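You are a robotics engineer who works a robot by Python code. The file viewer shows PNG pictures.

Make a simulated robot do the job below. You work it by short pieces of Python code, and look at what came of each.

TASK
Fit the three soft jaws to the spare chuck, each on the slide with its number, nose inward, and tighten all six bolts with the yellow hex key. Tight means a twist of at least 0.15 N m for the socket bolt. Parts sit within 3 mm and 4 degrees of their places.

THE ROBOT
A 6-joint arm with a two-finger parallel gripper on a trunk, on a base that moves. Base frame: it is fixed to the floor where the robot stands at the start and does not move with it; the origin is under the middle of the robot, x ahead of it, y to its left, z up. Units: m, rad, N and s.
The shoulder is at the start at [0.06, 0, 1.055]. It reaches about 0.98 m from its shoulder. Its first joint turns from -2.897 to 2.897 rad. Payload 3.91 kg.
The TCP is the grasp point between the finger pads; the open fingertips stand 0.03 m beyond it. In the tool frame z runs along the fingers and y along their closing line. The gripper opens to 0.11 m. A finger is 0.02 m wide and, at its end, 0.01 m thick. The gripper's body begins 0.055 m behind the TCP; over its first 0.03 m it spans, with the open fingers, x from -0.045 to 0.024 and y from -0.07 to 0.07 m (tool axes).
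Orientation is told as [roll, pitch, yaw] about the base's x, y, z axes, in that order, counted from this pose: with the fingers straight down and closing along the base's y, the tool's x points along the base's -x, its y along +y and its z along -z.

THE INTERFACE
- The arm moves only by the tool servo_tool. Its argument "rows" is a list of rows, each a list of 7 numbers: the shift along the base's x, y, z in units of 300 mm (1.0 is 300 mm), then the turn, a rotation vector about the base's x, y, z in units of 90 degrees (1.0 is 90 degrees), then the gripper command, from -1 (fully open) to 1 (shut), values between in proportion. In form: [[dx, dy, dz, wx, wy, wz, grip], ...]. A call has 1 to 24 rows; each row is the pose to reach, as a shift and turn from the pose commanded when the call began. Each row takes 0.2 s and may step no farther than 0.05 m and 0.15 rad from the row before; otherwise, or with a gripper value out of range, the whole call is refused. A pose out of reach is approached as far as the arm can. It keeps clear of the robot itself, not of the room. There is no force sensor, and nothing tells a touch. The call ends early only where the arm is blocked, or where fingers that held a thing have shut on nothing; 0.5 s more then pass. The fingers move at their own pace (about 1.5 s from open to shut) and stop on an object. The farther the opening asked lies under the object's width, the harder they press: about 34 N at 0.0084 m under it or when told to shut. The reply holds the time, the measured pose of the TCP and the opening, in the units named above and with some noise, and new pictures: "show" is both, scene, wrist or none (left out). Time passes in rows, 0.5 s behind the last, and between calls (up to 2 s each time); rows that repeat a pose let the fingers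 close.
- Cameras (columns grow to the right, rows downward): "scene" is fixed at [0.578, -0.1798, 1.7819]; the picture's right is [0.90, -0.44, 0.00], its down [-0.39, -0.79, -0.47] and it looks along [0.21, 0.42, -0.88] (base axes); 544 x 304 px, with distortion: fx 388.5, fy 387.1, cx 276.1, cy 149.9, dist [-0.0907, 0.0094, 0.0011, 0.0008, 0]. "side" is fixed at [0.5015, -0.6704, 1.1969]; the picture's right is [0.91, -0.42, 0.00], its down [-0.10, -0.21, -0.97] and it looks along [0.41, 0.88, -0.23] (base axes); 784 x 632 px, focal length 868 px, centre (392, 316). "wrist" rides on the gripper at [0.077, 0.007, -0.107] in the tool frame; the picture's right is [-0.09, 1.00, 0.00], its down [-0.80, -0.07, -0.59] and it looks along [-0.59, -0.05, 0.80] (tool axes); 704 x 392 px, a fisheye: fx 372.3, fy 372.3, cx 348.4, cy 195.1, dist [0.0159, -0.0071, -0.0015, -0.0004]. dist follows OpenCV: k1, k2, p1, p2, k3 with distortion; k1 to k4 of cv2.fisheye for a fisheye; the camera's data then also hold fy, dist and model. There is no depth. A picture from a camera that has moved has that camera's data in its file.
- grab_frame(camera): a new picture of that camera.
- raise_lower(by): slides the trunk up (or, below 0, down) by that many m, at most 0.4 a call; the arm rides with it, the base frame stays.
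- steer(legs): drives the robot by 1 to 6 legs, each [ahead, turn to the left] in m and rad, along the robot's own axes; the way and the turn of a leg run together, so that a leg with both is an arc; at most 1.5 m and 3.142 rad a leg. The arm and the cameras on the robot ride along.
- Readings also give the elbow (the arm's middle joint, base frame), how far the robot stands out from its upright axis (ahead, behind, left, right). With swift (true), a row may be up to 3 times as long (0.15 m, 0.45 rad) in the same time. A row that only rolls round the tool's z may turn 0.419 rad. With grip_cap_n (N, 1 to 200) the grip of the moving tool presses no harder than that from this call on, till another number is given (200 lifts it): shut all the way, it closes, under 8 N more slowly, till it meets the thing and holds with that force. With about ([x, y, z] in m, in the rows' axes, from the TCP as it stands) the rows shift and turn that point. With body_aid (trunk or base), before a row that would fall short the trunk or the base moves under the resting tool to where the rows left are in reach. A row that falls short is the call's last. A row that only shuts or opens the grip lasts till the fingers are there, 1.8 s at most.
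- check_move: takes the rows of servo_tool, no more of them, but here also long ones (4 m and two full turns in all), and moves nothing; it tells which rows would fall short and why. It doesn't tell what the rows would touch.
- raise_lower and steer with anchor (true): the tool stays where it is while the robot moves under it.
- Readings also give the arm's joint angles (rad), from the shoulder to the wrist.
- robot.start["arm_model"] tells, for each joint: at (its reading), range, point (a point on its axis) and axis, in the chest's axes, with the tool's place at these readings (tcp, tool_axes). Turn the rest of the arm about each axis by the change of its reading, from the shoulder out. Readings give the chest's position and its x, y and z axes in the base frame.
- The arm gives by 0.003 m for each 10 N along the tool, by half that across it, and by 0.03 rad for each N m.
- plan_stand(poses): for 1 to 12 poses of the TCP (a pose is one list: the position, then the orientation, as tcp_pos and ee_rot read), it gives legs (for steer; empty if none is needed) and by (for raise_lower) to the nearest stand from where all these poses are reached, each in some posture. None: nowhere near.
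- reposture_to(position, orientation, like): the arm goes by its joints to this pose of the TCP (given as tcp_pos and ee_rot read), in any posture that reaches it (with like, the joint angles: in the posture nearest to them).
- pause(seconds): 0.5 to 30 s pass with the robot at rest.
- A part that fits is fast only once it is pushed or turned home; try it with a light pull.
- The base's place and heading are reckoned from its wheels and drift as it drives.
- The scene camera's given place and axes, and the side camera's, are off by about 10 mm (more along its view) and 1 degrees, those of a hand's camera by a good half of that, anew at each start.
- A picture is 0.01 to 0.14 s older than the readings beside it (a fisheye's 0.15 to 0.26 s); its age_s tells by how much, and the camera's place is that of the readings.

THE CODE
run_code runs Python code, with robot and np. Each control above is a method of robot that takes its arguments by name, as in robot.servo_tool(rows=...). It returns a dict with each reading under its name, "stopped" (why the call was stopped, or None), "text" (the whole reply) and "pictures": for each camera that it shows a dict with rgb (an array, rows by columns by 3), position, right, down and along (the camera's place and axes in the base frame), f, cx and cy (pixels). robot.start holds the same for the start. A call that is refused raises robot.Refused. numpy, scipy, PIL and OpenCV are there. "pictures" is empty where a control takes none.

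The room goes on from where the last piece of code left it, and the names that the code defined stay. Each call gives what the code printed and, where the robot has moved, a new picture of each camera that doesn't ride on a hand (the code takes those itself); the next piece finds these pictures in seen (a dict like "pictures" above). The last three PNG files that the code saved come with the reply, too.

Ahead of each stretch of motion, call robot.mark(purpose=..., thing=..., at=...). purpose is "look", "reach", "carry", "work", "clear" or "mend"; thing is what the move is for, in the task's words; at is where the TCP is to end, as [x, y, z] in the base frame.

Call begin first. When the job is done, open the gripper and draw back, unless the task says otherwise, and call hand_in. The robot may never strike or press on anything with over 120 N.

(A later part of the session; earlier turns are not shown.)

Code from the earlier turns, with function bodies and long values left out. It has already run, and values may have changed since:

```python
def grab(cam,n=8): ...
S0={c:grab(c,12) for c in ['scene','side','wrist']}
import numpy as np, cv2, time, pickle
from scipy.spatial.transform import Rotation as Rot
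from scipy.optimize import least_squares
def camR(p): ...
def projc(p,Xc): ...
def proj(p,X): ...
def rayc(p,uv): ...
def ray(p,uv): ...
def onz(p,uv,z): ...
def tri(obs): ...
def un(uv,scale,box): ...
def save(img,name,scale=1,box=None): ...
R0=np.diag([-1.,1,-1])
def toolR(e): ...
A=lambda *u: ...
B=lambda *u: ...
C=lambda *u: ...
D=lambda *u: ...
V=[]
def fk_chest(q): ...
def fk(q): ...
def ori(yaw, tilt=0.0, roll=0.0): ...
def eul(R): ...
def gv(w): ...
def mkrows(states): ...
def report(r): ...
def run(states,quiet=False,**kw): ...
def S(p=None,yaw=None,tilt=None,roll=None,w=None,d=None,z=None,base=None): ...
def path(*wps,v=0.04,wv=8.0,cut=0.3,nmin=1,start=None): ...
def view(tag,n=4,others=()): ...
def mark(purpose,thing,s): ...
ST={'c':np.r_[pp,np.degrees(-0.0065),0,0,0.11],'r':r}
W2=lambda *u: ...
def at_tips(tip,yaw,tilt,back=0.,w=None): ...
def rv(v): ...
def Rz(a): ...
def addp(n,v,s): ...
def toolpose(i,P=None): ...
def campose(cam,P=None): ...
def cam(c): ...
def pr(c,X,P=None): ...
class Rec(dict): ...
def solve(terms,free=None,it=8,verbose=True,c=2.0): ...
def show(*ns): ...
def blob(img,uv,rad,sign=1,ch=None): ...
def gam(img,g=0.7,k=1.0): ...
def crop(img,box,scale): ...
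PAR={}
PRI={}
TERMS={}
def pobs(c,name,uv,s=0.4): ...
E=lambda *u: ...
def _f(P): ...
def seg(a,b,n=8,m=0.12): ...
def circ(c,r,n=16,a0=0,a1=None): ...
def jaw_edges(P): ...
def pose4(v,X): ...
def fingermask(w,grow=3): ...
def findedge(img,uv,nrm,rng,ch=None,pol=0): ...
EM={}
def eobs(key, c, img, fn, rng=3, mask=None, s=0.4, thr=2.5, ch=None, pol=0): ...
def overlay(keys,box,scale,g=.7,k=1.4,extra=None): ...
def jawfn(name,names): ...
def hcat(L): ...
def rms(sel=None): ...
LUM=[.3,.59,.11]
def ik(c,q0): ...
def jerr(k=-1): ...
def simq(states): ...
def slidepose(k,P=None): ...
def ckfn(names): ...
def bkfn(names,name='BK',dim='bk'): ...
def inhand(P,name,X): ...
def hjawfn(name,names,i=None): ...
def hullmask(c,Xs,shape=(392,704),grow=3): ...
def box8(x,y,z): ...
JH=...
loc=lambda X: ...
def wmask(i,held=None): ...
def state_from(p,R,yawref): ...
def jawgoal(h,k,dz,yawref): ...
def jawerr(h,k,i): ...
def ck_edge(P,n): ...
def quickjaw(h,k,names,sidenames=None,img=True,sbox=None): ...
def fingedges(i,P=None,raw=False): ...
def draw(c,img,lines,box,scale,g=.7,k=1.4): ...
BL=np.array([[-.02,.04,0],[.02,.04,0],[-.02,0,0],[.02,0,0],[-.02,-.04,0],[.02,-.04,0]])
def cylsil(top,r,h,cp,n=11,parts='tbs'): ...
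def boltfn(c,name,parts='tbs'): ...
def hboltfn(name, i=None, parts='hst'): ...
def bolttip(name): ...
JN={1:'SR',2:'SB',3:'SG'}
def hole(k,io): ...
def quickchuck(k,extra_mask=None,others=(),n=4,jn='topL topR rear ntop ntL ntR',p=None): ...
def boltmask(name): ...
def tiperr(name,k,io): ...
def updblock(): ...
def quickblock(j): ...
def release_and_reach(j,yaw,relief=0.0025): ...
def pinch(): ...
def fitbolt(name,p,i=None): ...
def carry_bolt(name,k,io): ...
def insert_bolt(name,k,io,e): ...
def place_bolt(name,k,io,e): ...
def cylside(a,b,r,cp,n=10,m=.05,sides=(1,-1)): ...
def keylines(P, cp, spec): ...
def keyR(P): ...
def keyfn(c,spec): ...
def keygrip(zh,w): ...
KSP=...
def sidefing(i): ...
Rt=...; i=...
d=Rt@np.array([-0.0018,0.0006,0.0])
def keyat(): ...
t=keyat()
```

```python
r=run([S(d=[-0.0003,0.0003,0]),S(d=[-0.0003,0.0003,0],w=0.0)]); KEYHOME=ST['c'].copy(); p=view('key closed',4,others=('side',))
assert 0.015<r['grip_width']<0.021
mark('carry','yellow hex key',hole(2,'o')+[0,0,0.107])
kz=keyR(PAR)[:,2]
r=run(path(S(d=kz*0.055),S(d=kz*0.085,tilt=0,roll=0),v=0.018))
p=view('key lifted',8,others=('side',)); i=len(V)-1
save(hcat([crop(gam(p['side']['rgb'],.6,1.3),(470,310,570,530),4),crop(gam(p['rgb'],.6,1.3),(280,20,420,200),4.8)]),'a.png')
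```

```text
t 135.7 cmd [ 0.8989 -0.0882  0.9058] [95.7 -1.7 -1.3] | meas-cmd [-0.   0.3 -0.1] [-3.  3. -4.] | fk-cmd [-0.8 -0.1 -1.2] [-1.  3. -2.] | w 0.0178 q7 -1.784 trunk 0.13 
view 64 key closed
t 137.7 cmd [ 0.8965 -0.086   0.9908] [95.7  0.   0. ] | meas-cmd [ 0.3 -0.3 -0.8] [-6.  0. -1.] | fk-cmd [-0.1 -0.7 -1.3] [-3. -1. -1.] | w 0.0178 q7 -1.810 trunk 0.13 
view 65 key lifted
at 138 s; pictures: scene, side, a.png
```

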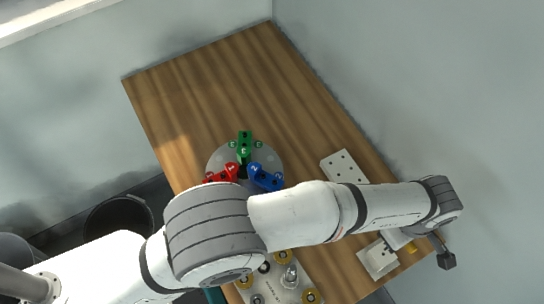

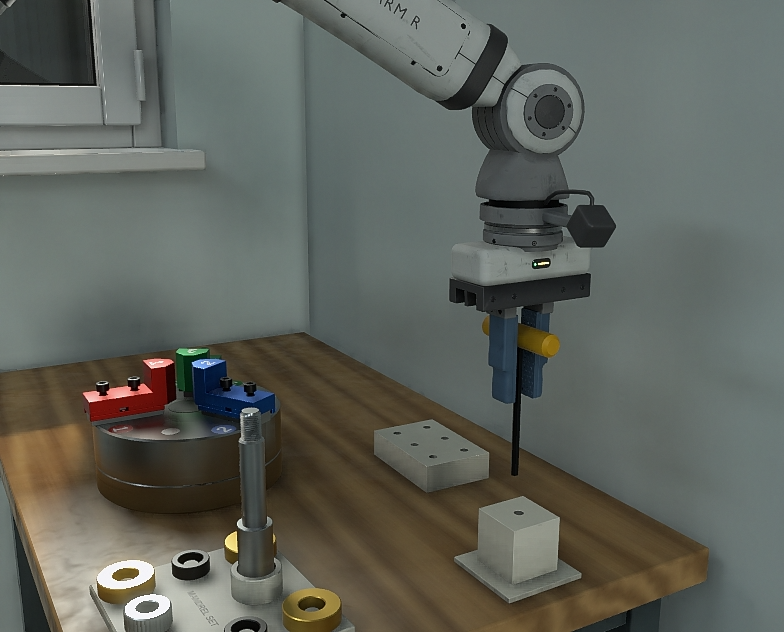

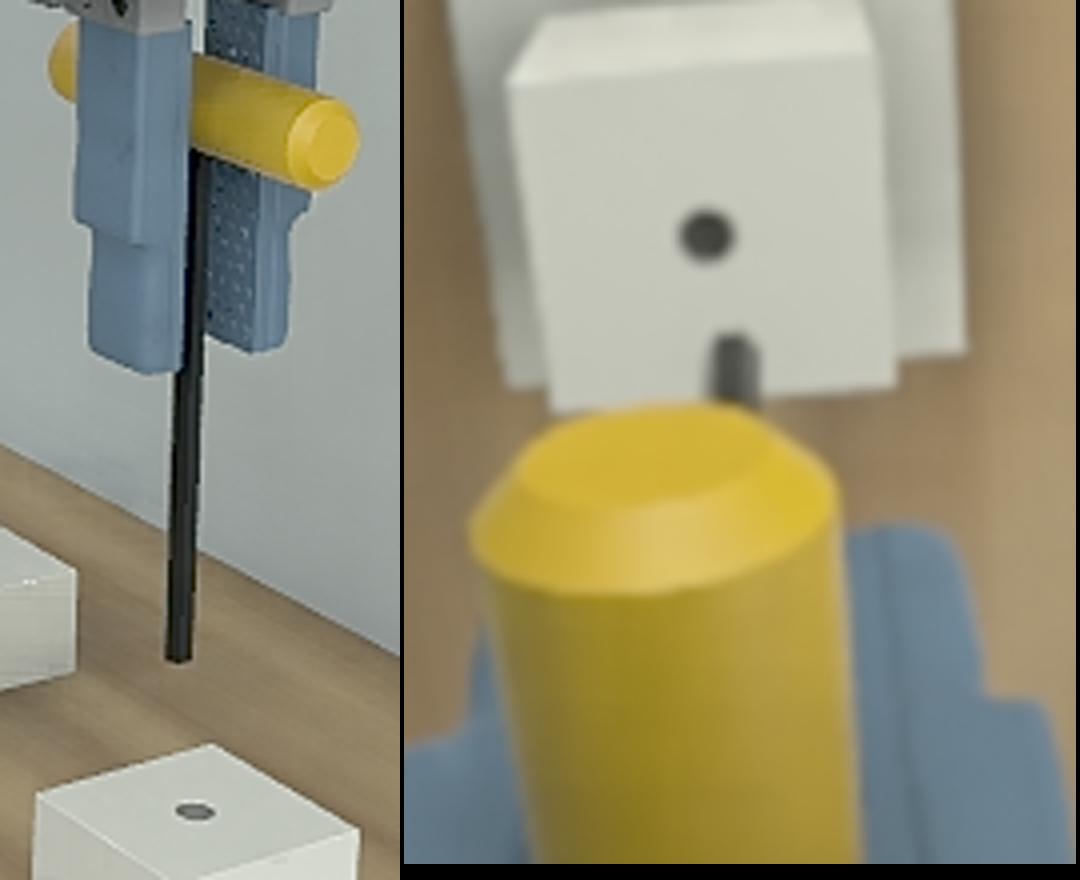

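```python
lib11=r'''
def hkR(P): return rv(P['HK'][3:])@R0
def hkeyfn(spec,i=None):
    def fn(P):
        R=hkR(P); o=P['HK'][:3]
        if i is None: cp=campose('tool',P)[0]
        else:
            p,Rt=toolpose(i,P); R=Rt@R; o=p+Rt@o; cp=campose('side',P)[0]
        return [x@R.T+o for x in keylines(P,R.T@(cp-o),spec)]
    return fn
def keytip(): return PAR['HK'][:3]-hkR(PAR)[:,2]*PAR['key'][3]
def samp(img,uv): 
    return cv2.remap(np.asarray(img,np.float32),uv[...,0].astype(np.float32),uv[...,1].astype(np.float32),cv2.INTER_CUBIC)
KW=[('h',-.036,0.0),('f',-1,-1.57,0.9),('e',-1,1.57,0.9)]; KWT=[('shT',.011,.0,'srw'),('tip',.0027)]
'''
exec(lib11); open('lib11.py','w').write(lib11)
i=65; addp('v65',np.zeros(6),[.001]*3+[.0015]*3); addp('w65',[.0178],.0004); addp('HK',[0,0,-.0245,0,0,0],[.002,.0005,.002,.03,.02,.01]); addp('srw',[.003],.0005); addp('srs2',[.003],.0005)
for rng in(6,3,2):
    eobs(('hk',i,0),'tool',p['rgb'],hkeyfn(KW),rng,ch=LUM,thr=1.5,s=.8)
    eobs(('hk',i,1),'tool',p['rgb'],hkeyfn(KWT),min(rng,5),ch=LUM)
    eobs(('hk',i,2),'side',p['side']['rgb'],hkeyfn([('sh',.06,.115,'srs2'),('tip',.0027),('h',-.037,-.012),('e',-1,3.7,1.2)],i),min(rng,3),ch=LUM)
    eobs(('f',i),'side',p['side']['rgb'],lambda P:sidefing(65)(P)[2:],2,s=.5,ch=LUM)
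    solve([TERMS[('hk',i,j)] for j in range(3)]+[TERMS[('f',i)]],free=['HK','v65','w65','srw','srs2','key'])
    PAR['key'][:3]=[.00934,.04212,.00287]; PRI['key']=(np.r_[PAR['key'][:3],.12],np.array([2e-5,5e-5,5e-5,.02]))
show('HK','key','v65','srw','srs2'); print(keytip())
pt,Rt=toolpose(i); R=Rt@hkR(PAR); o=pt+Rt@PAR['HK'][:3]; cp=R.T@(campose('side')[0]-o); a=np.arctan2(cp[1],cp[0]); print('view az',np.degrees(a))
tt=np.array([-np.sin(a),np.cos(a),0]); xs=np.arange(-4,4.1,.4)*1e-3; zs=np.linspace(.06,.115,60)
X=np.array([[o+R@(tt*x-[0,0,z]) for x in xs] for z in zs]); print(np.c_[xs*1e3,samp(p['side']['rgb'],pr('side',X.reshape(-1,3)).reshape(60,-1,2)).mean((0,2))].round(1).T)
save(hcat([overlay([('hk',i,2),('f',i)],(470,310,570,490),4),overlay([('hk',i,0),('hk',i,1)],(280,70,400,200),5.5)]),'a.png')
```

```text
chi2/n 0.39 n 116 it 6
chi2/n 0.53 n 105 it 5
chi2/n 0.39 n 112 it 5
HK [  0.12   0.09 -24.45   4.25  -6.18   3.09] +- [0.13 0.11 0.25 1.05 1.53 4.4 ]
key [  9.34  42.12   2.87 124.69] +- [0.02 0.05 0.05 0.33]
v65 [ 0.08 -0.09  0.12 -1.48 -2.12 -0.63] +- [0.54 0.76 0.36 1.35 1.34 1.48]
srw [3.07] +- [0.05]
srs2 [3.04] +- [0.07]
[-0.0007 -0.0004  0.1002]
view az 140.68145682965255
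[[-4.  -3.6 -3.2 -2.8 -2.4 -2.  -1.6 -1.2 -0.8 -0.4 -0.   0.4  0.8  1.2  1.6  2.   2.4  2.8  3.2  3.6  4. ]
 [87.3 84.3 63.2 31.1  7.1  0.   3.3  7.2  8.2  7.5  7.6 10.1 13.4 14.3 11.5  5.6  5.7 23.8 58.  85.1 91.1]]
at 138 s; pictures: a.png
```

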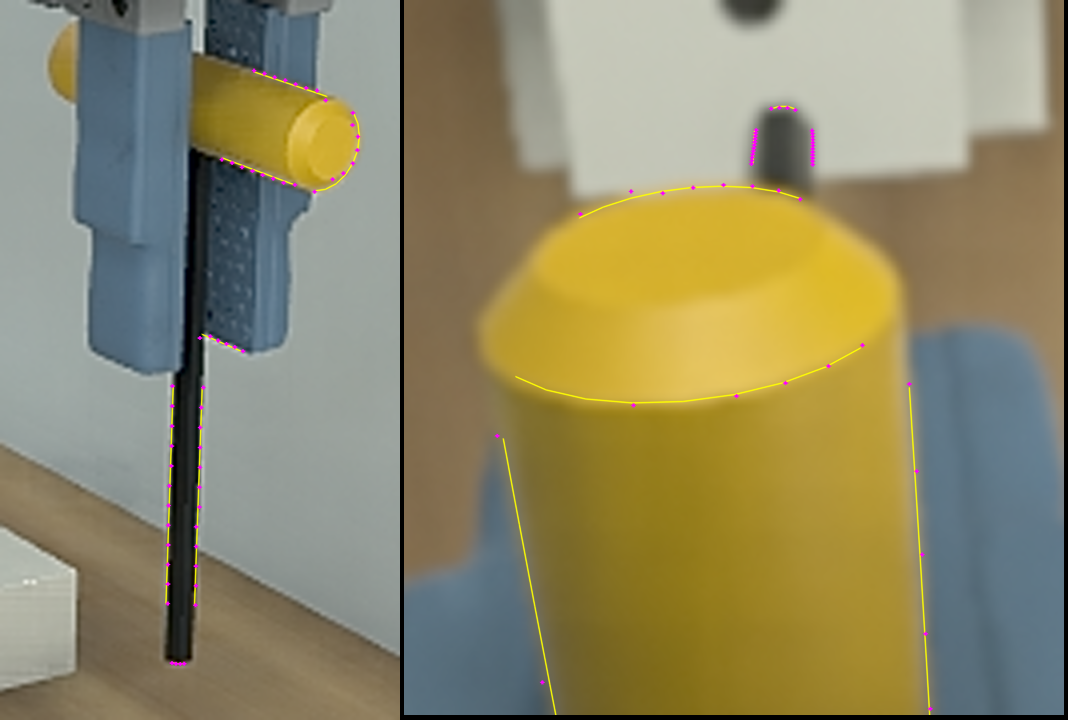

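```python
lib12=r'''
def headmask(i,h=0.0135):
    return hullmask(i,[np.vstack([circ(hole(k,io)+[0,0,z],.0075) for z in(0,h)]) for k in(1,2,3) for io in'io'])
def keymask():
    a=np.linspace(0,2*np.pi,20); X=np.vstack([np.c_[0*a+x,r*np.cos(a),r*np.sin(a)] for x,r in((-.0422,.0066),(-.0393,.0095),(0,.0095),(.03,.0095))])
    Y=np.vstack([circ([0,0,-z],.0036) for z in(.09,PAR['key'][3])])
    return hullmask('tool',[x@hkR(PAR).T+PAR['HK'][:3] for x in(X,Y)])
def visible_jaw_edges(i,k):
    cp=(campose(i)[0]-PAR[JN[k]][:3])@Rz(PAR[JN[k]][3]); n=[]
    if cp[1]<0.0175: n+=['topL','ntL']
    if cp[1]>-0.0175: n+=['topR','ntR']
    if cp[0]>-0.034: n+=['rear']
    n+=['ntop','tpL','tpR','tip']
    return n
def fitview(i,extra=None,sig=None,verbose=False):
    p=V[i]; addp('v%d'%i,np.zeros(6),sig or [.0012]*3+[.0012]*3); M=wmask(i)|headmask(i)
    if extra is not None: M=M|extra
    keys=[('q',i,'CK')]+[('q',i,k,t) for k in(1,2,3) for t in'bn']
    for rng in(4,2):
        MJ=M|hullmask(i,[pose4(PAR[j],x) for j in JN.values() for x in JH]); MN=M|hullmask(i,[pose4(PAR[j],JH[1]) for j in JN.values()])
        eobs(keys[0],i,p['rgb'],ckfn('1nL 1nR 2nL 2nR 3nL 3nR 1g 2g 3g'),min(rng,2.5),MJ,thr=1.5)
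        for k in(1,2,3):
            n=visible_jaw_edges(i,k)
            eobs(('q',i,k,'b'),i,p['rgb'],jawfn(JN[k],'topL topR rear'),rng,MN,thr=1.5,s=.5)
            eobs(('q',i,k,'n'),i,p['rgb'],jawfn(JN[k],'ntL ntR ntop tpL tpR tip'),rng,M,thr=2,s=.6)
        solve([TERMS.pop(q) for q in keys if q in TERMS],free=['v%d'%i],verbose=verbose)
    return keys
def rectify(i,c,half=0.009,n=73,img=None):
    g=np.linspace(-half,half,n); X,Y=np.meshgrid(g,-g); W=np.stack([X+c[0],Y+c[1],0*X+c[2]],-1)
    return samp(V[i]['rgb'] if img is None else img,pr(i,W.reshape(-1,3)).reshape(n,n,2)),X,Y
def fithex(i,c):
    I,X,Y=rectify(i,c); G=I.mean(2); X=X*1e3; Y=Y*1e3
    B=cv2.GaussianBlur(G,(0,0),5); B[np.hypot(X,Y)>3]=1e9; j=np.argmin(B); c0=np.array([X.flat[j],Y.flat[j]]); best=None
    def model(x,m):
        u,v=X[m]-x[0],Y[m]-x[1]; d=np.array([u*np.cos(x[2]+k*np.pi/3)+v*np.sin(x[2]+k*np.pi/3) for k in range(6)])
        from scipy.special import ndtr
        s=np.prod(ndtr((x[3]-d)/0.45),0); A=np.c_[s,s*u,s*v,1-s,(1-s)*u,(1-s)*v]; return A@np.linalg.lstsq(A,G[m],rcond=None)[0]-G[m]
    for it in range(2):
        m=np.hypot(X-c0[0],Y-c0[1])<4.9
        rs=[least_squares(model,[c0[0],c0[1],a,3.1],args=(m,)) for a in(0,.35,.7)]; best=min(rs,key=lambda r:r.cost); c0=best.x[:2]
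    x=best.x.copy(); x2=x.copy(); x2[2]+=np.pi/6; ratio=(model(x2,m)**2).sum()/(2*best.cost)
    lo,hi=np.percentile(G[m],[1,99]); D=np.clip(cv2.resize((I-lo)/(hi-lo)*200+15,None,fx=3,fy=3,interpolation=cv2.INTER_CUBIC),0,255).astype(np.uint8).copy()
    for k in range(6):
        a=x[2]+np.pi/6+k*np.pi/3; q=x[:2]+x[3]/np.cos(np.pi/6)*np.array([np.cos(a),np.sin(a)]); cv2.circle(D,(int(round(109+q[0]*12)),int(round(109-q[1]*12))),2,(255,255,0),-1)
    return x,ratio,D
'''
exec(lib12); open('lib12.py','w').write(lib12)
HEX={}; Ds=[]
for (k,io),i in {(3,'i'):31,(3,'o'):36,(1,'i'):42,(1,'o'):48,(2,'i'):53,(2,'o'):59}.items():
    kk=fitview(i); x,ratio,Dm=fithex(i,hole(k,io)+[0,0,.0131]); Ds.append(Dm); HEX[k,io]=x
    print(k,io,'v',(PAR['v%d'%i]*1e3).round(1),'centre',x[:2].round(2),'flat normal %.1f'%(np.degrees(x[2])%60),'apothem %.2f ratio %.2f'%(x[3],ratio))
save(hcat(Ds),'a.png')
save(gam(V[65]['side']['rgb'],.6,1.3),'b.png',6,(78,362,282,425))
```

```text
3 i v [ 0.6  0.2 -0.  -2.1  1.3 -0.3] centre [0.16 0.31] flat normal 15.0 apothem 3.14 ratio 1.11
3 o v [-0.2  0.3 -1.  -0.1  1.1  1.2] centre [-0.04 -0.15] flat normal 34.3 apothem 3.24 ratio 1.12
1 i v [ 0.3 -0.   0.2  1.2 -0.6  1.3] centre [-1.15 -0.95] flat normal 48.7 apothem 3.78 ratio 1.15
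1 o v [-0.2 -0.1 -0.7  0.1 -0.6  1.4] centre [-0.76 -0.17] flat normal 35.2 apothem 3.10 ratio 1.06
2 i v [ 0.3 -0.1 -0.9  0.9  2.2  0.4] centre [-0.25  0.  ] flat normal 40.5 apothem 3.14 ratio 1.17
2 o v [ 0.1 -0.5 -0.9 -0.6 -0.3 -0. ] centre [-0.29 -0.07] flat normal 32.4 apothem 3.31 ratio 1.15
at 138 s; pictures: a.png, b.png
```

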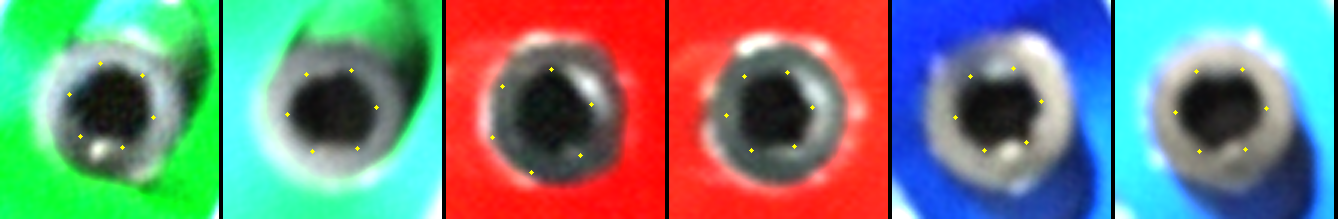

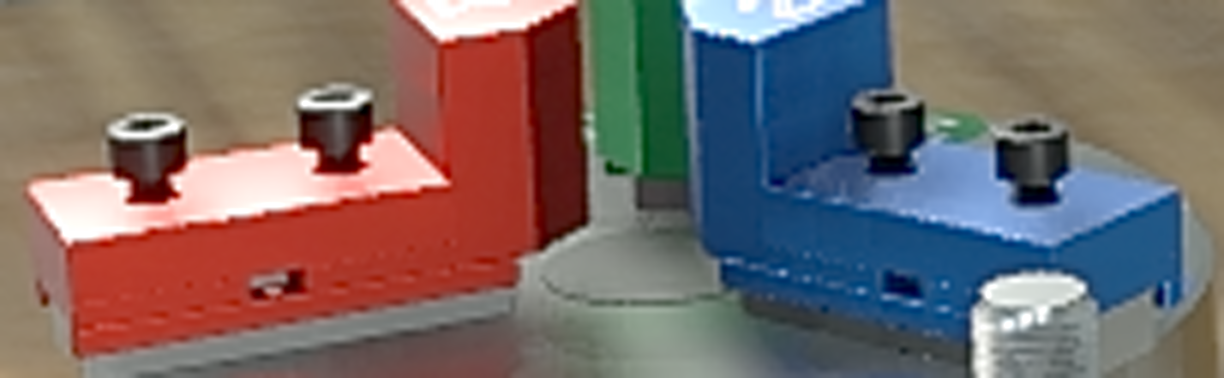

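```python
rows=[]
for i,js in((24,[0,1,3,5]),(25,[0,1,3,5]),(32,[1,2,3,4,5]),(37,[2,3,5]),(43,[3]),(49,[4,5]),(54,[5])):
    Ds=[]
    for j in js:
        c=PAR['B%d'%j] if i<26 else pose4(PAR['BK2'],BL[j])+[0,0,.0079]
        u=pr(i,c)[0].astype(int)
        if not(0<u[1]<392) or wmask(i)[u[1],u[0]]: continue
        x,ratio,Dm=fithex(i,c); cv2.putText(Dm,'%d B%d'%(i,j),(5,20),0,.6,(255,0,0),2); rows.append(cv2.resize(Dm,(160,160),interpolation=cv2.INTER_AREA)); print(i,j,x[:2].round(2),'%.1f'%(np.degrees(x[2])%60),'%.2f %.2f'%(x[3],ratio))
while len(rows)%8: rows.append(rows[0]*0)
save(np.vstack([hcat(rows[a:a+8]) for a in range(0,len(rows),8)]),'a.png')
```

```text
24 0 [ 0.   -0.04] 33.0 3.24 1.32
24 1 [-0.19 -0.05] 36.0 3.25 1.19
24 3 [-0.22 -0.23] 47.7 3.26 1.07
24 5 [-0.21 -0.2 ] 44.1 3.16 1.12
25 0 [ 0.12 -0.32] 5.5 3.29 1.18
25 1 [0.18 0.26] 37.6 3.14 1.18
25 3 [-0.27 -0.26] 40.5 3.20 1.14
25 5 [-0.   -0.05] 30.4 3.16 1.11
32 1 [ 0.1  -0.36] 32.2 3.29 1.07
32 2 [-0.09 -0.46] 21.3 3.08 1.09
37 2 [-1.13 -0.28] 36.9 3.29 1.23
37 3 [0.58 0.62] 48.5 3.19 1.04
43 3 [ 0.06 -0.19] 47.3 3.15 1.08
49 4 [-0.18 -0.57] 4.1 3.31 1.12
49 5 [-0.31 -1.05] 21.9 3.20 1.12
54 5 [ 0.01 -0.72] 26.8 3.20 1.18
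at 138 s; pictures: a.png
```

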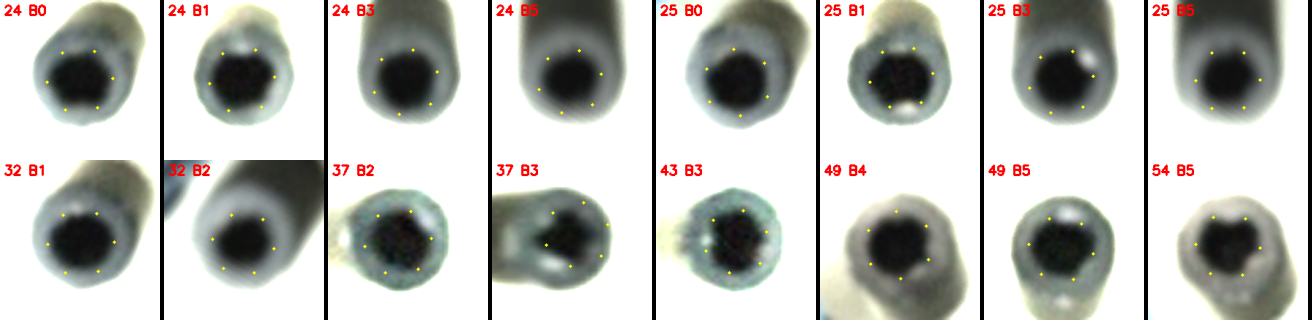

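```python
lib13=r'''
def tipstate(tip,yaw):
    return S(p=np.array(tip)-ori(yaw)@KT['t'],yaw=yaw,tilt=0,roll=0)
def cmdtip(): return ST['c'][:3]+ori(*ST['c'][3:6])@KT['t']
def keyview(k,io,img=False,n=3,upd=False,pr_=True):
    p=grab('wrist',n); p['tag']='key'; p['r']={a:v for a,v in ST['r'].items() if a!='pictures'}; p['c']=ST['c'].copy(); p['side']=grab('side',2)
    p['rgb']=p['rgb'].astype(np.float16); p['side']['rgb']=p['side']['rgb'].astype(np.float16); V.append(p); i=len(V)-1
    p['rgb']=p['rgb'].astype(np.float32)
    keys=fitview(i,keymask()); pt,Rt=toolpose(i); e=pt+Rt@keytip()-hole(k,io)
    # side check on the shaft
    sk=('q','s'); eobs(sk,'side',p['side']['rgb'],hkeyfn([('sh',.062,.098,'srs2')],i),3,ch=LUM,thr=8)
    ds=np.nan
    if sk in TERMS:
        res=TERMS.pop(sk)(PAR)*0.4; ids=EM[sk][4]
        if (ids==0).sum()>2 and (ids==1).sum()>2: ds=(np.median(res[ids==0])+np.median(res[ids==1]))/2
    hk=('q','h'); eobs(hk,'tool',p['rgb'],hkeyfn(KW+KWT),3,thr=1.5); res=TERMS.pop(hk)(PAR)*0.4; ids=EM[hk][4]
    hres=[round(float(np.median(res[ids==j])),1) if (ids==j).sum()>1 else None for j in range(7)]
    if pr_: print('#%d tip-hole'%i,(e*1e3).round(2),'true-cmd',((pt+Rt@keytip()-cmdtip())*1e3).round(2),'side px %.2f'%ds,'hand',hres)
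    if img:
        u=pr('side',hole(k,io))[0].astype(int)
        save(hcat([overlay([q for q in keys if q in EM]+[hk],(200,0,510,230),2.6),overlay([sk],(u[0]-35,u[1]-88,u[0]+35,u[1]+12),6,extra=hkeyfn([('shT',.02,0,'srs2'),('tip',.0027)],i)(PAR))]),'a.png')
    return e
'''
exec(lib13); open('lib13.py','w').write(lib13)
KT={'t':keytip().copy()}
g=tipstate(hole(2,'o')+[0,0,0.017],155)
st=path(S(base=ST['c']*0.8+g*0.2,z=1.045),S(base=g,d=[0,0,0.035]),g,cut=0.5)
r=run(st); e=keyview(2,'o',img=True,n=6)
```

```text
t 140.4 cmd [0.7372 0.1631 1.0239] [155.   0.   0.] | meas-cmd [-0.3  3.2 -1.7] [-2.  6.  1.] | fk-cmd [-0.6  1.5 -1.6] [1. 2. 1.] | w 0.0178 q7 -2.349 trunk 0.13 
#66 tip-hole [-1.77  1.47 16.49] true-cmd [-1.77  1.47 -0.51] side px -0.47 hand [0.9, -0.4, -0.6, -0.3, None, 1.8, 0.3]
at 140 s; pictures: scene, side, a.png
```

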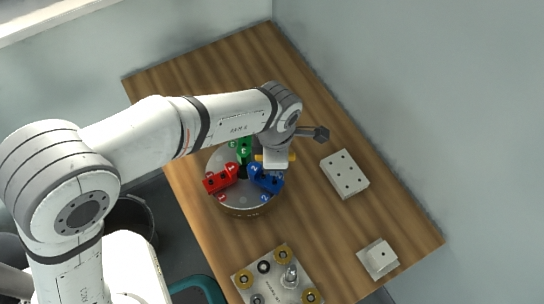

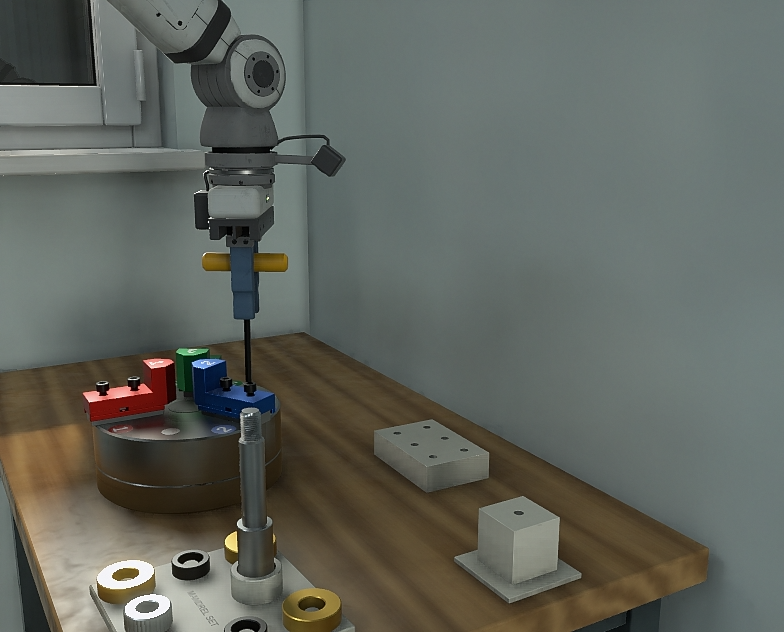

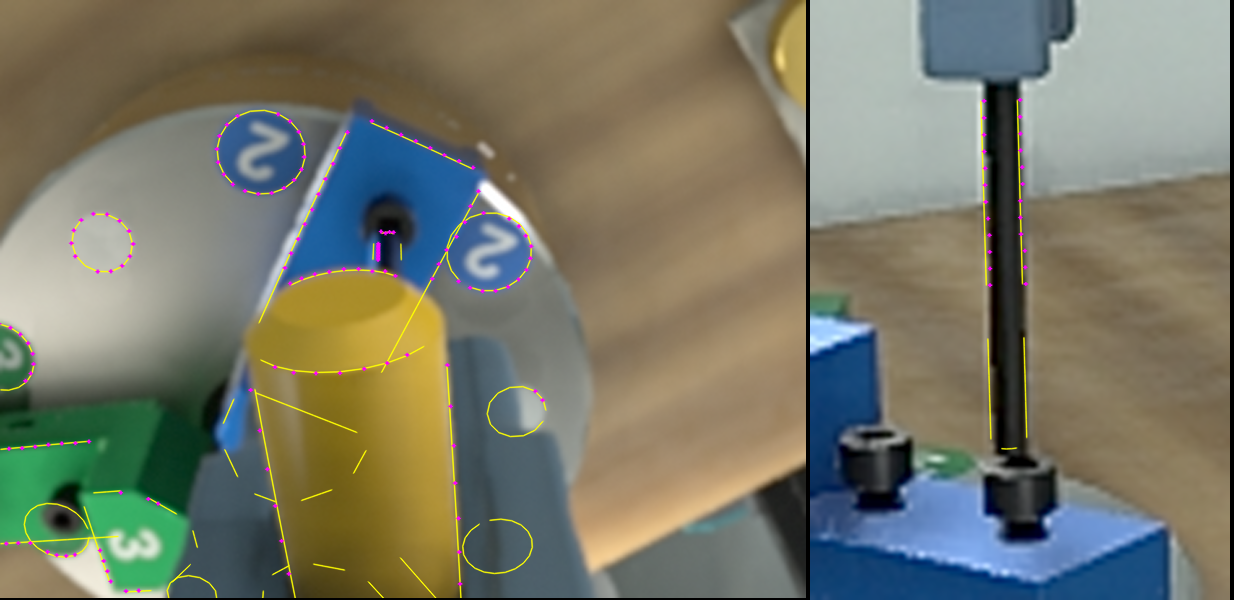

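```python
lib14=r'''
def fingsil(i):
    def fn(P):
        p,R=toolpose(i,P); cp=R.T@(campose('side',P)[0]-p); a=np.arctan2(cp[1],cp[0]); t=np.array([-np.sin(a),np.cos(a),0]); rr=0.0025
        sg=V[i].setdefault('sg',np.sign(t)); q=sg*np.array([.01-rr,.0089+.01-rr,0])+t*(rr+P['fo%d'%i][0])
        return [seg(s*q+[0,0,.026],s*q+[0,0,.008],8)@R.T+p for s in(1,-1)]
    return fn
def sideterms(i,rng):
    im=V[i]['side']['rgb']; pt,Rt=toolpose(i); cp=Rt.T@(campose('side')[0]-pt); a=abs(np.degrees(np.arctan(cp[1]/cp[0])))
    if 'fo%d'%i not in PAR: addp('fo%d'%i,[0],.0007); addp('sr_%d'%i,[.003],.0003)
    eobs(('s',i,0),'side',im,hkeyfn([('sh',.06,.112,'sr_%d'%i)],i),rng,ch=LUM,thr=10,s=.35)
    eobs(('s',i,1),'side',im,fingsil(i),rng,ch=LUM,thr=5,s=.5)
    ks=[('s',i,0),('s',i,1)]; sg=-np.sign(cp[0])
    spec=[('h',sg*.024,sg*.038),('h',-sg*.026,-sg*.038)] if a>55 else [('h',sg*.02,sg*.038)] if a>25 else [('e',sg,-1.57,.7)]
    eobs(('s',i,2),'side',im,hkeyfn(spec,i),rng,thr=4,s=.6); ks.append(('s',i,2))
    return [q for q in ks if q in TERMS]
def wristterms(i,rng):
    p=V[i]; M=wmask(i)|headmask(i)|keymask(); ks=[('w',i,0)]
    MJ=M|hullmask(i,[pose4(PAR[j],x) for j in JN.values() for x in JH]); MN=M|hullmask(i,[pose4(PAR[j],JH[1]) for j in JN.values()])
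    eobs(ks[0],i,p['rgb'],ckfn('1nL 1nR 2nL 2nR 3nL 3nR 1g 2g 3g'),min(rng,2.5),MJ,thr=1.5,s=.5)
    for k in(1,2,3):
        eobs(('w',i,k,'b'),i,p['rgb'],jawfn(JN[k],'topL topR rear'),rng,MN,thr=1.5,s=.7)
        eobs(('w',i,k,'n'),i,p['rgb'],jawfn(JN[k],'ntL ntR ntop tpL tpR tip'),rng,M,thr=2,s=.8); ks+=[('w',i,k,'b'),('w',i,k,'n')]
    return [q for q in ks if q in TERMS]
def keyfit(i):
    addp('v%d'%i,np.zeros(6),[.001]*3+[.0012]*3)
    for rng in(3.5,2):
        ks=wristterms(i,rng)+sideterms(i,min(rng,3)); solve([TERMS[q] for q in ks],free=['v%d'%i,'fo%d'%i,'sr_%d'%i],verbose=False,it=4)
    KTERMS[i]=[TERMS.pop(q) for q in ks]; return ks
def keyview(k,io,img=False,n=3,pr_=True):
    p=grab('wrist',n); p['tag']='key'; p['r']={a:v for a,v in ST['r'].items() if a!='pictures'}; p['c']=ST['c'].copy(); p['side']=grab('side',2); V.append(p); i=len(V)-1
    if i>100 and i%3:   # drop old pictures
        for q in [q for q in EM if isinstance(q,tuple) and len(q)>1 and q[1]==i-30]: EM.pop(q)
        V[i-30]['rgb']=None; V[i-30]['side']=None
    ks=keyfit(i); pt,Rt=toolpose(i); e=pt+Rt@keytip()-hole(k,io); p['e']=e
    hk=('q','h'); eobs(hk,'tool',p['rgb'],hkeyfn(KW),6,thr=1.5); res=TERMS.pop(hk)(PAR)*0.4; ids=EM[hk][4]
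    hres=[round(float(np.median(res[ids==j])),1) if (ids==j).sum()>1 else None for j in range(4)]
    ds=np.nan
    if ('s',i,0) in ks:
        res=KTERMS[i][ks.index(('s',i,0))](PAR)*.35; ids=EM[('s',i,0)][4]
        if (ids==0).sum()>2 and (ids==1).sum()>2: ds=(np.median(res[ids==0])+np.median(res[ids==1]))/2
    dy=(eul(V[i]['fk'][1])[2]-ST['c'][3]+180)%360-180; p['dy']=dy; p['ds']=ds
    if pr_: print('#%d yaw %.0f lag %.1f w %.1f tip-hole'%(i,ST['c'][3],dy,p['r']['grip_width']*1e3),(e*1e3).round(2),'true-cmd',((pt+Rt@keytip()-cmdtip())*1e3).round(1),'side %.1f'%ds,hres)
    if img:
        u=pr('side',hole(k,io))[0].astype(int)
        save(hcat([crop(gam(p['rgb'],.6,1.4),(285,50,425,200),4),overlay([q for q in ks if q[0]=='s'],(u[0]-50,u[1]-150,u[0]+50,u[1]+12),3.7),crop(gam(p['side']['rgb'],.6,1.4),(u[0]-20,u[1]-45,u[0]+20,u[1]+15),10)]),'a.png')
    return e
'''
exec(lib14); open('lib14.py','w').write(lib14); KTERMS={}
ks=keyfit(66)
KBASE=[TERMS[('hk',65,j)] for j in range(3)]+[TERMS[('f',65)]]+[TERMS[q] for q in sideterms(65,2) if q[2]==1]
solve(KBASE+KTERMS[66],free=['HK','key','v65','v66','fo65','fo66','sr_66','srw','srs2'])
show('HK','key','v66','fo65','fo66'); print(keytip()); pt,Rt=toolpose(66); print(pt+Rt@keytip()-hole(2,'o'))
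u=pr('side',hole(2,'o'))[0].astype(int)
save(overlay([q for q in ks if q[0]=='s'],(u[0]-50,u[1]-150,u[0]+50,u[1]+12),4),'a.png')
```

```text
chi2/n 0.36 n 319 it 7
HK [ -0.05  -0.02 -23.76   2.94  -0.26   4.34] +- [0.1  0.11 0.18 1.04 1.16 4.34]
key [  9.36  42.11   2.88 123.86] +- [0.02 0.05 0.05 0.28]
v66 [-0.75 -0.28  0.27  2.17  2.97  0.82] +- [0.1  0.15 0.17 0.91 0.81 0.74]
fo65 [0.83] +- [0.11]
fo66 [0.4] +- [0.12]
[-0.0001 -0.0004  0.1001]
[-0.0013  0.0013  0.0158]
at 140 s; pictures: a.png
```

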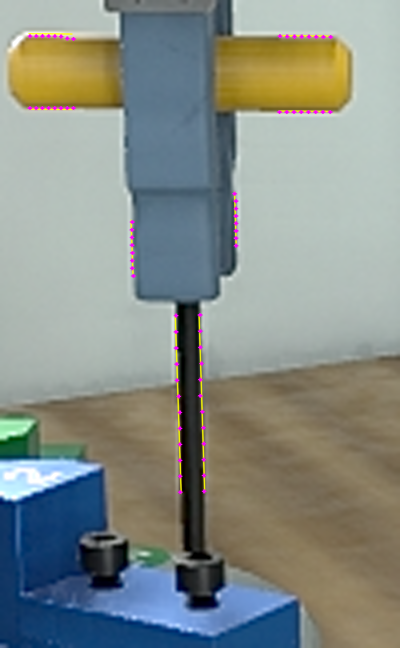

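```python
KT['t']=keytip().copy()
def sidehead(k,io,img,h0=0.013,parts='sb'):
    addp('Hd',hole(k,io)+[0,0,h0],[.0004,.0002,.003])
    for rng in(3,1.5):
        eobs(('q','hd'),'side',img,boltfn('side','Hd',parts),rng,ch=LUM,thr=4); solve([TERMS.pop(('q','hd'))],free=['Hd'],verbose=False)
    return ((PAR['Hd']-hole(k,io))*1e3).round(2)
for k in(1,2):
    for io in'io': print(k,io,sidehead(k,io,V[65]['side']['rgb'],parts='st'))
def tipmove(d,us=(.5,.9,1),dyaw=0,quiet=True):
    t=cmdtip(); y=ST['c'][3]; return run([tipstate(t+np.array(d)*u,y+dyaw*u) for u in us],quiet=quiet)
tipmove([0.0007,-0.0008,-0.0016]); e=keyview(2,'o',img=True)
```

```text
1 i [ 0.33 -0.01 10.79]
1 o [ 0.35 -0.01 10.37]
2 i [-0.43  0.02 10.96]
2 o [-0.46  0.03 10.59]
#67 yaw 155 lag -0.1 w 17.8 tip-hole [ 0.22 -0.22 14.4 ] true-cmd [-1.   0.9 -1.1] side 0.3 [1.0, -0.6, -0.4, -0.4]
at 141 s; pictures: scene, side, a.png
```

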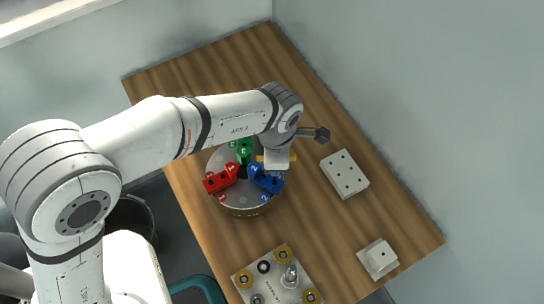

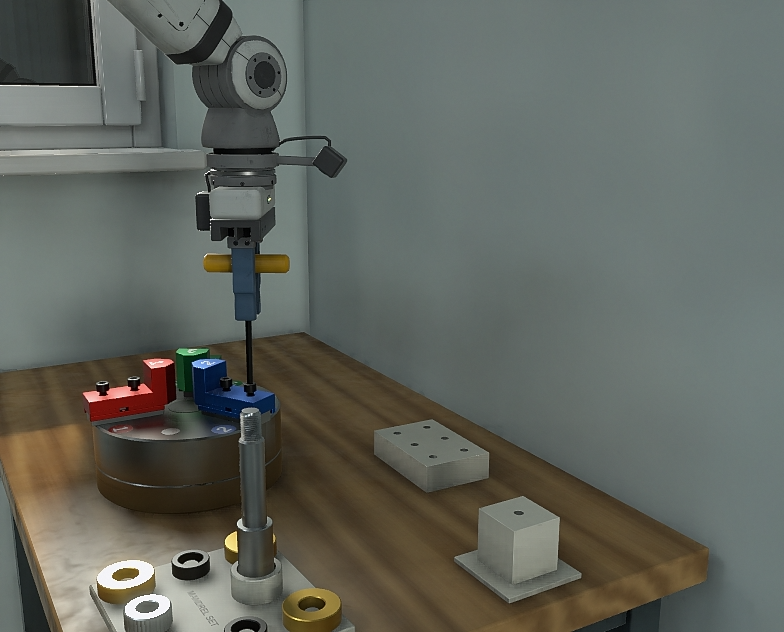

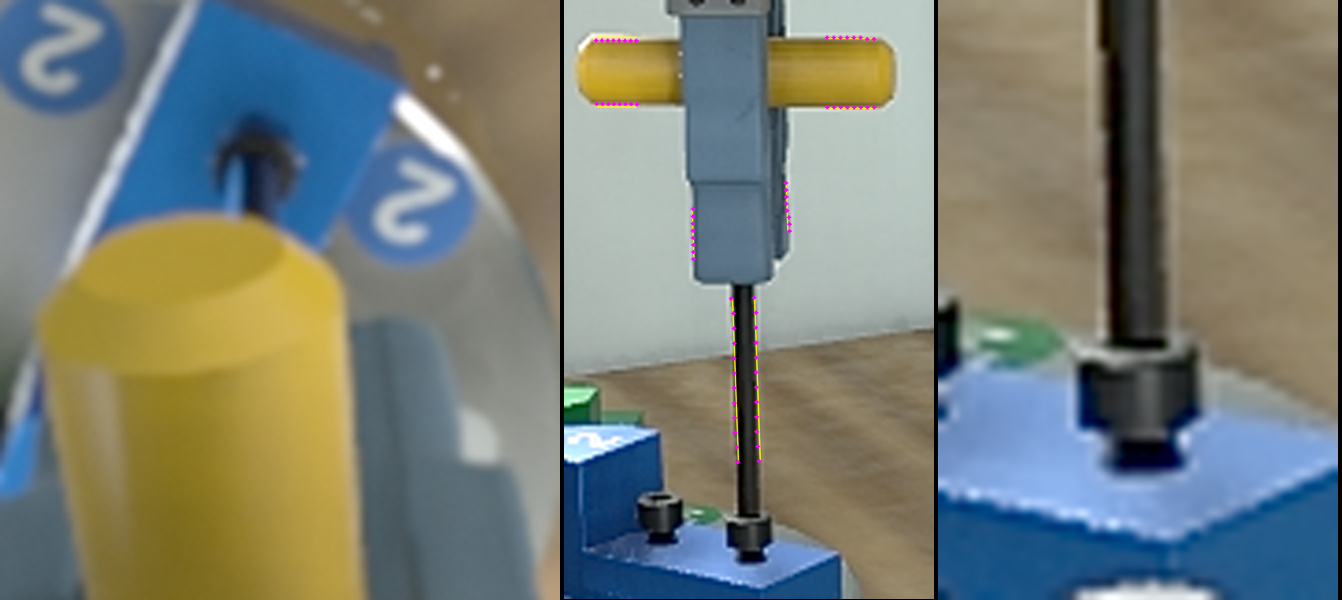

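```python
mark('work','socket bolt, with the yellow hex key',S(d=[0,0,-0.011]))
tipmove([-0.0003,0.0001,-0.0038],us=(.25,.5,.75,.95,1),dyaw=-5); e=keyview(2,'o')
for k in(1,2):
    for io in'io': print(k,io,sidehead(k,io,V[-1]['side']['rgb']))
```

```text
#68 yaw 150 lag 0.2 w 17.8 tip-hole [-0.35 -0.2  10.77] true-cmd [-1.2  0.8 -1. ] side 0.0 [0.9, -0.6, -0.4, -0.2]
1 i [ 0.22 -0.01 13.06]
1 o [ 0.24 -0.01 13.12]
2 i [-0.41  0.03 12.75]
2 o [-0.39  0.03 12.93]
at 142 s; pictures: scene, side
```

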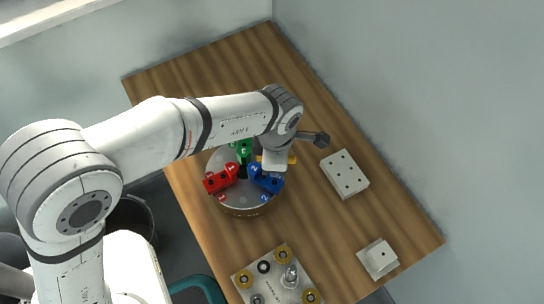

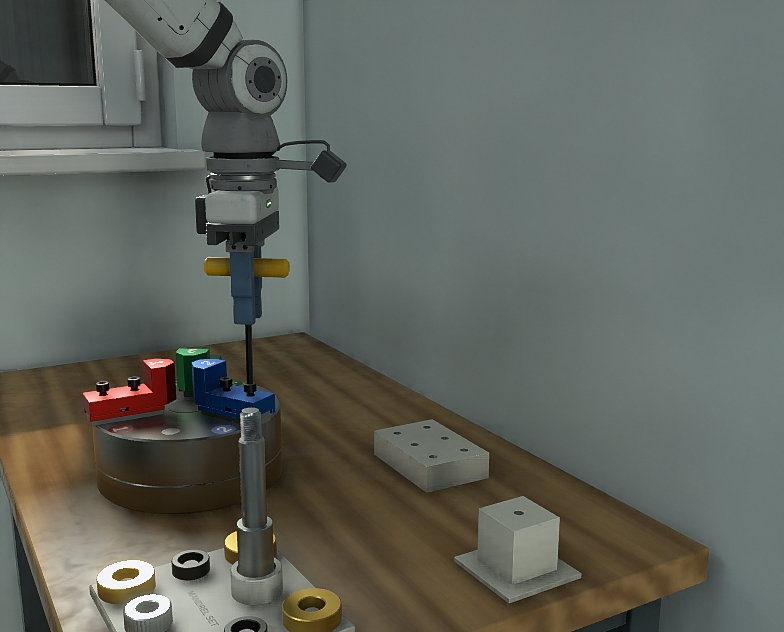

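```python
tipmove([0,0,-0.0045],us=(.35,.7,.95,1)); e=keyview(2,'o'); print(sidehead(2,'o',V[-1]['side']['rgb']))
```

```text
#69 yaw 150 lag 0.3 w 17.8 tip-hole [-0.   -0.52  9.06] true-cmd [-0.9  0.5  1.8] side 0.3 [0.9, -0.7, -0.4, -0.3]
[-0.39  0.03 12.93]
at 143 s; pictures: scene, side
```

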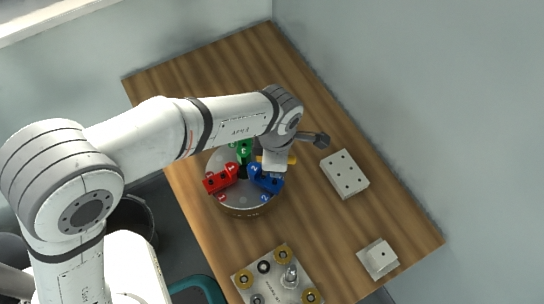

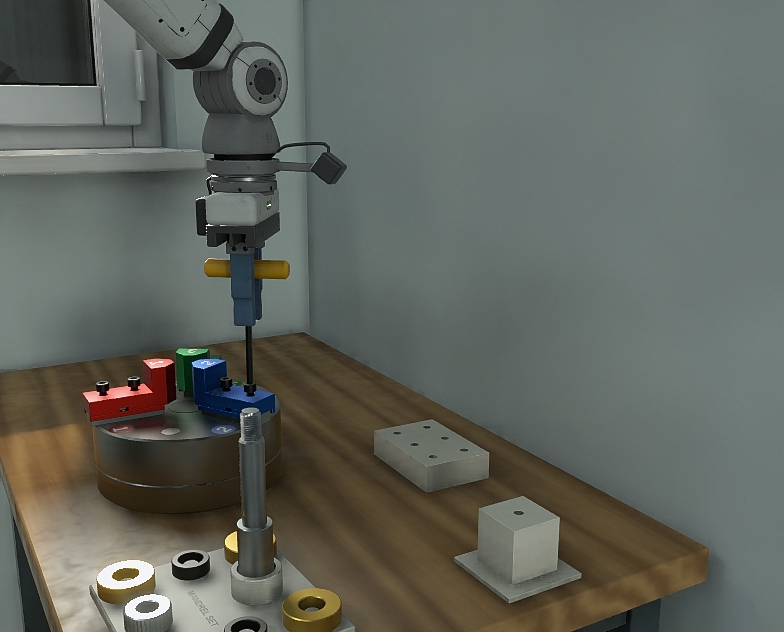

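```python
def rollrows(dyaw,step=22.5,start=None):
    s0=ST['c'] if start is None else start; n=1
    while True:
        sp=np.minimum(np.interp(np.arange(n),[0,1],[.5,1]),np.interp(n-1-np.arange(n),[0,1,2],[.15,.55,1]))
        if sp.sum()*step>=abs(dyaw): break
        n+=1
    return [S(base=s0,yaw=s0[3]+dyaw*u) for u in np.cumsum(sp)/sp.sum()]
r=run(rollrows(-150,18)); e=keyview(2,'o',img=True); print(sidehead(2,'o',V[-1]['side']['rgb']))
```

```text
t 145.6 cmd [0.7376 0.1624 1.014 ] [0. 0. 0.] | meas-cmd [0.3 0.9 1.2] [-3.  4.  3.] | fk-cmd [ 0.  -0.2  1.6] [-2.  5.  0.] | w 0.0178 q7 0.353 trunk 0.13 
#70 yaw 0 lag 0.0 w 17.8 tip-hole [-0.2  -1.89  8.63] true-cmd [-1.1 -0.1  1.4] side 0.4 [1.2, -0.6, -0.2, -0.6]
[-0.42  0.03 12.45]
at 146 s; pictures: scene, side, a.png
```

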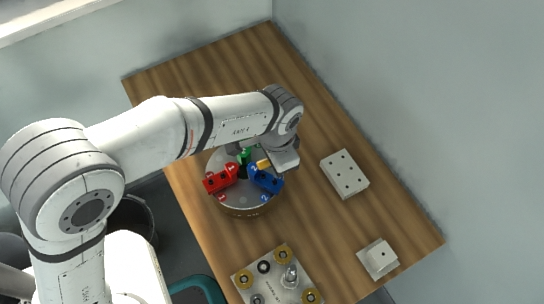

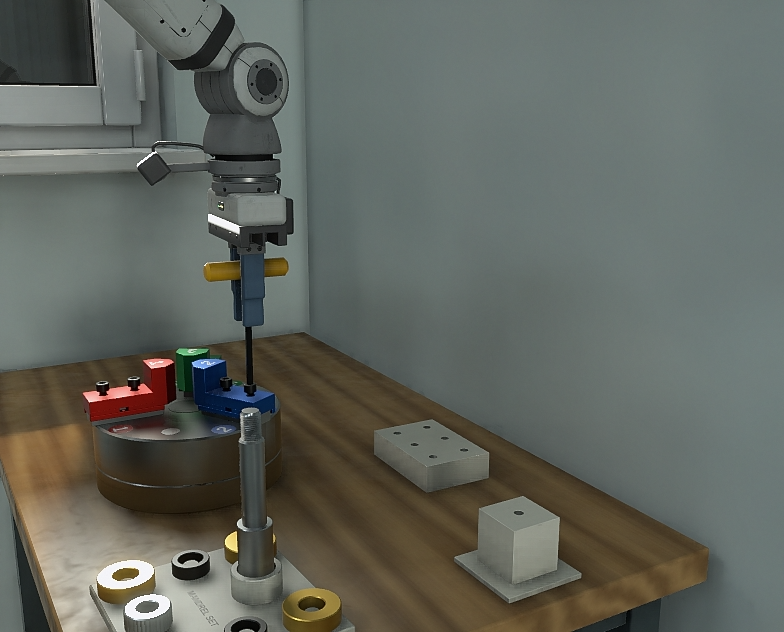

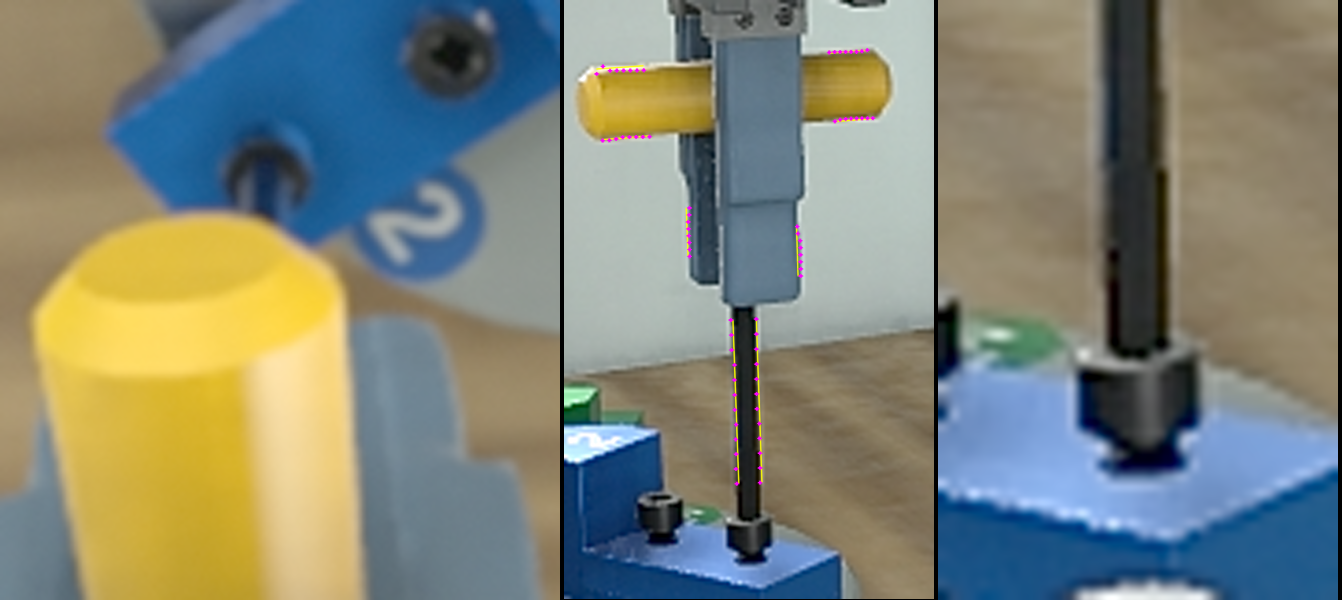

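```python
lib15=r'''
def bolt0(k,io): return hole(k,io)+np.r_[BOFF[k,io],0]
def keyfit(i,k,io,insock):
    addp('v%d'%i,np.zeros(6),[.001]*3+[.0012]*3); addp('HK',PAR['HK'].copy(),[.0001,.00003,.00015,.02 if insock else .006,.004,.02])
    for rng in(3.5,2):
        ks=wristterms(i,rng)+sideterms(i,min(rng,3))
        eobs(('h',i,0),'tool',V[i]['rgb'],hkeyfn(KW),rng+2,thr=1.5,s=1.0); ks.append(('h',i,0))
        if insock:
            def f(P):
                p,R=toolpose(i,P); return (p+R@(P['HK'][:3]-hkR(P)[:,2]*P['key'][3])-bolt0(k,io))[:2]/0.0002
            TERMS[('c',i)]=f; ks.append(('c',i))
        if not insock or rng<3:
            if eobs(('h',i,1),'tool',V[i]['rgb'],hkeyfn([('shT',.016,.006,'srw')]),rng,thr=2.5,s=1.5): ks.append(('h',i,1))
        solve([TERMS[q] for q in ks],free=['v%d'%i,'fo%d'%i,'sr_%d'%i,'HK'],verbose=False,it=4)
    KTERMS[i]=[TERMS.pop(q) for q in ks]; return ks
def keyview(k,io,insock=False,img=False,n=3,new=True):
    if new:
        p=grab('wrist',n); p['tag']='key'; p['r']={a:v for a,v in ST['r'].items() if a!='pictures'}; p['c']=ST['c'].copy(); p['side']=grab('side',2); V.append(p)
    i=len(V)-1; p=V[i]
    if i>110:
        for q in [q for q in EM if isinstance(q,tuple) and len(q)>1 and q[1]==i-40]: EM.pop(q)
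        V[i-40]['rgb']=None; V[i-40]['side']=None; KTERMS.pop(i-40,None)
    ks=keyfit(i,k,io,insock); pt,Rt=toolpose(i); e=pt+Rt@keytip()-bolt0(k,io); p['e']=e; p['HK']=PAR['HK'].copy()
    ax=pt+Rt@np.array([0,0,0.1])-bolt0(k,io); p['ax']=ax; p['off']=pt+Rt@np.array([0,0,0.1])-(ST['c'][:3]-[0,0,0.1])
    dy=(eul(V[i]['fk'][1])[2]-ST['c'][3]+180)%360-180; p['dy']=dy
    f=lambda v:'('+' '.join('%.1f'%x for x in np.ravel(v)*1e3)+')'
    print('#%d yaw %.0f lag %.1f w %.1f'%(i,ST['c'][3],dy,p['r']['grip_width']*1e3),'tip',f(e[:2]),'z %.2f'%(e[2]*1e3),'axis',f(ax[:2]),'off',f(p['off']),'inhand',f(keytip()),'tw %.1f'%np.degrees(PAR['HK'][5]))
    if img:
        u=pr('side',hole(k,io))[0].astype(int)
        save(hcat([overlay([q for q in ks if q[0]=='h'],(290,50,420,170),4,g=.6),crop(gam(p['side']['rgb'],.6,1.4),(u[0]-50,u[1]-150,u[0]+50,u[1]+10),3),crop(gam(p['side']['rgb'],.6,1.4),(u[0]-18,u[1]-35,u[0]+18,u[1]+13),10)]),'a.png')
    return e
'''
exec(lib15); open('lib15.py','w').write(lib15)
BOFF={(2,'o'):np.array([-.00035,0]),(2,'i'):np.array([-.00035,0]),(1,'o'):np.array([.0001,-.0002]),(1,'i'):np.array([.0001,-.0002]),(3,'o'):np.zeros(2),(3,'i'):np.zeros(2)}
e=keyview(2,'o',True,new=False)
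d=np.r_[-V[-1]['ax'][:2]*0.85,0.0003]
s1=S(d=d*.5,yaw=-4); s2=S(d=d,yaw=-12)
r=run([s1,s2]+rollrows(-136,20,s2)); e=keyview(2,'o',True,img=True); print(sidehead(2,'o',V[-1]['side']['rgb'],.012))
```

```text
#70 yaw 0 lag 0.0 w 17.8 tip (0.1 0.1) z 8.62 axis (0.6 -1.7) off (-0.5 -0.4 1.3) inhand (0.6 1.8 100.0) tw -0.1
t 148.1 cmd [0.7371 0.1639 1.0143] [-148.    0.    0.] | meas-cmd [-0.3  1.   1.1] [-3.  6. -8.] | fk-cmd [-0.4  0.4  0.7] [-2.  4. -4.] | w 0.0178 q7 2.946 trunk 0.13 
#71 yaw -148 lag -0.3 w 17.8 tip (-0.0 0.0) z 8.38 axis (-0.1 0.3) off (-0.7 0.2 0.5) inhand (-0.1 0.2 99.8) tw 0.0
[-0.41  0.03 11.99]
at 148 s; pictures: scene, side, a.png
```

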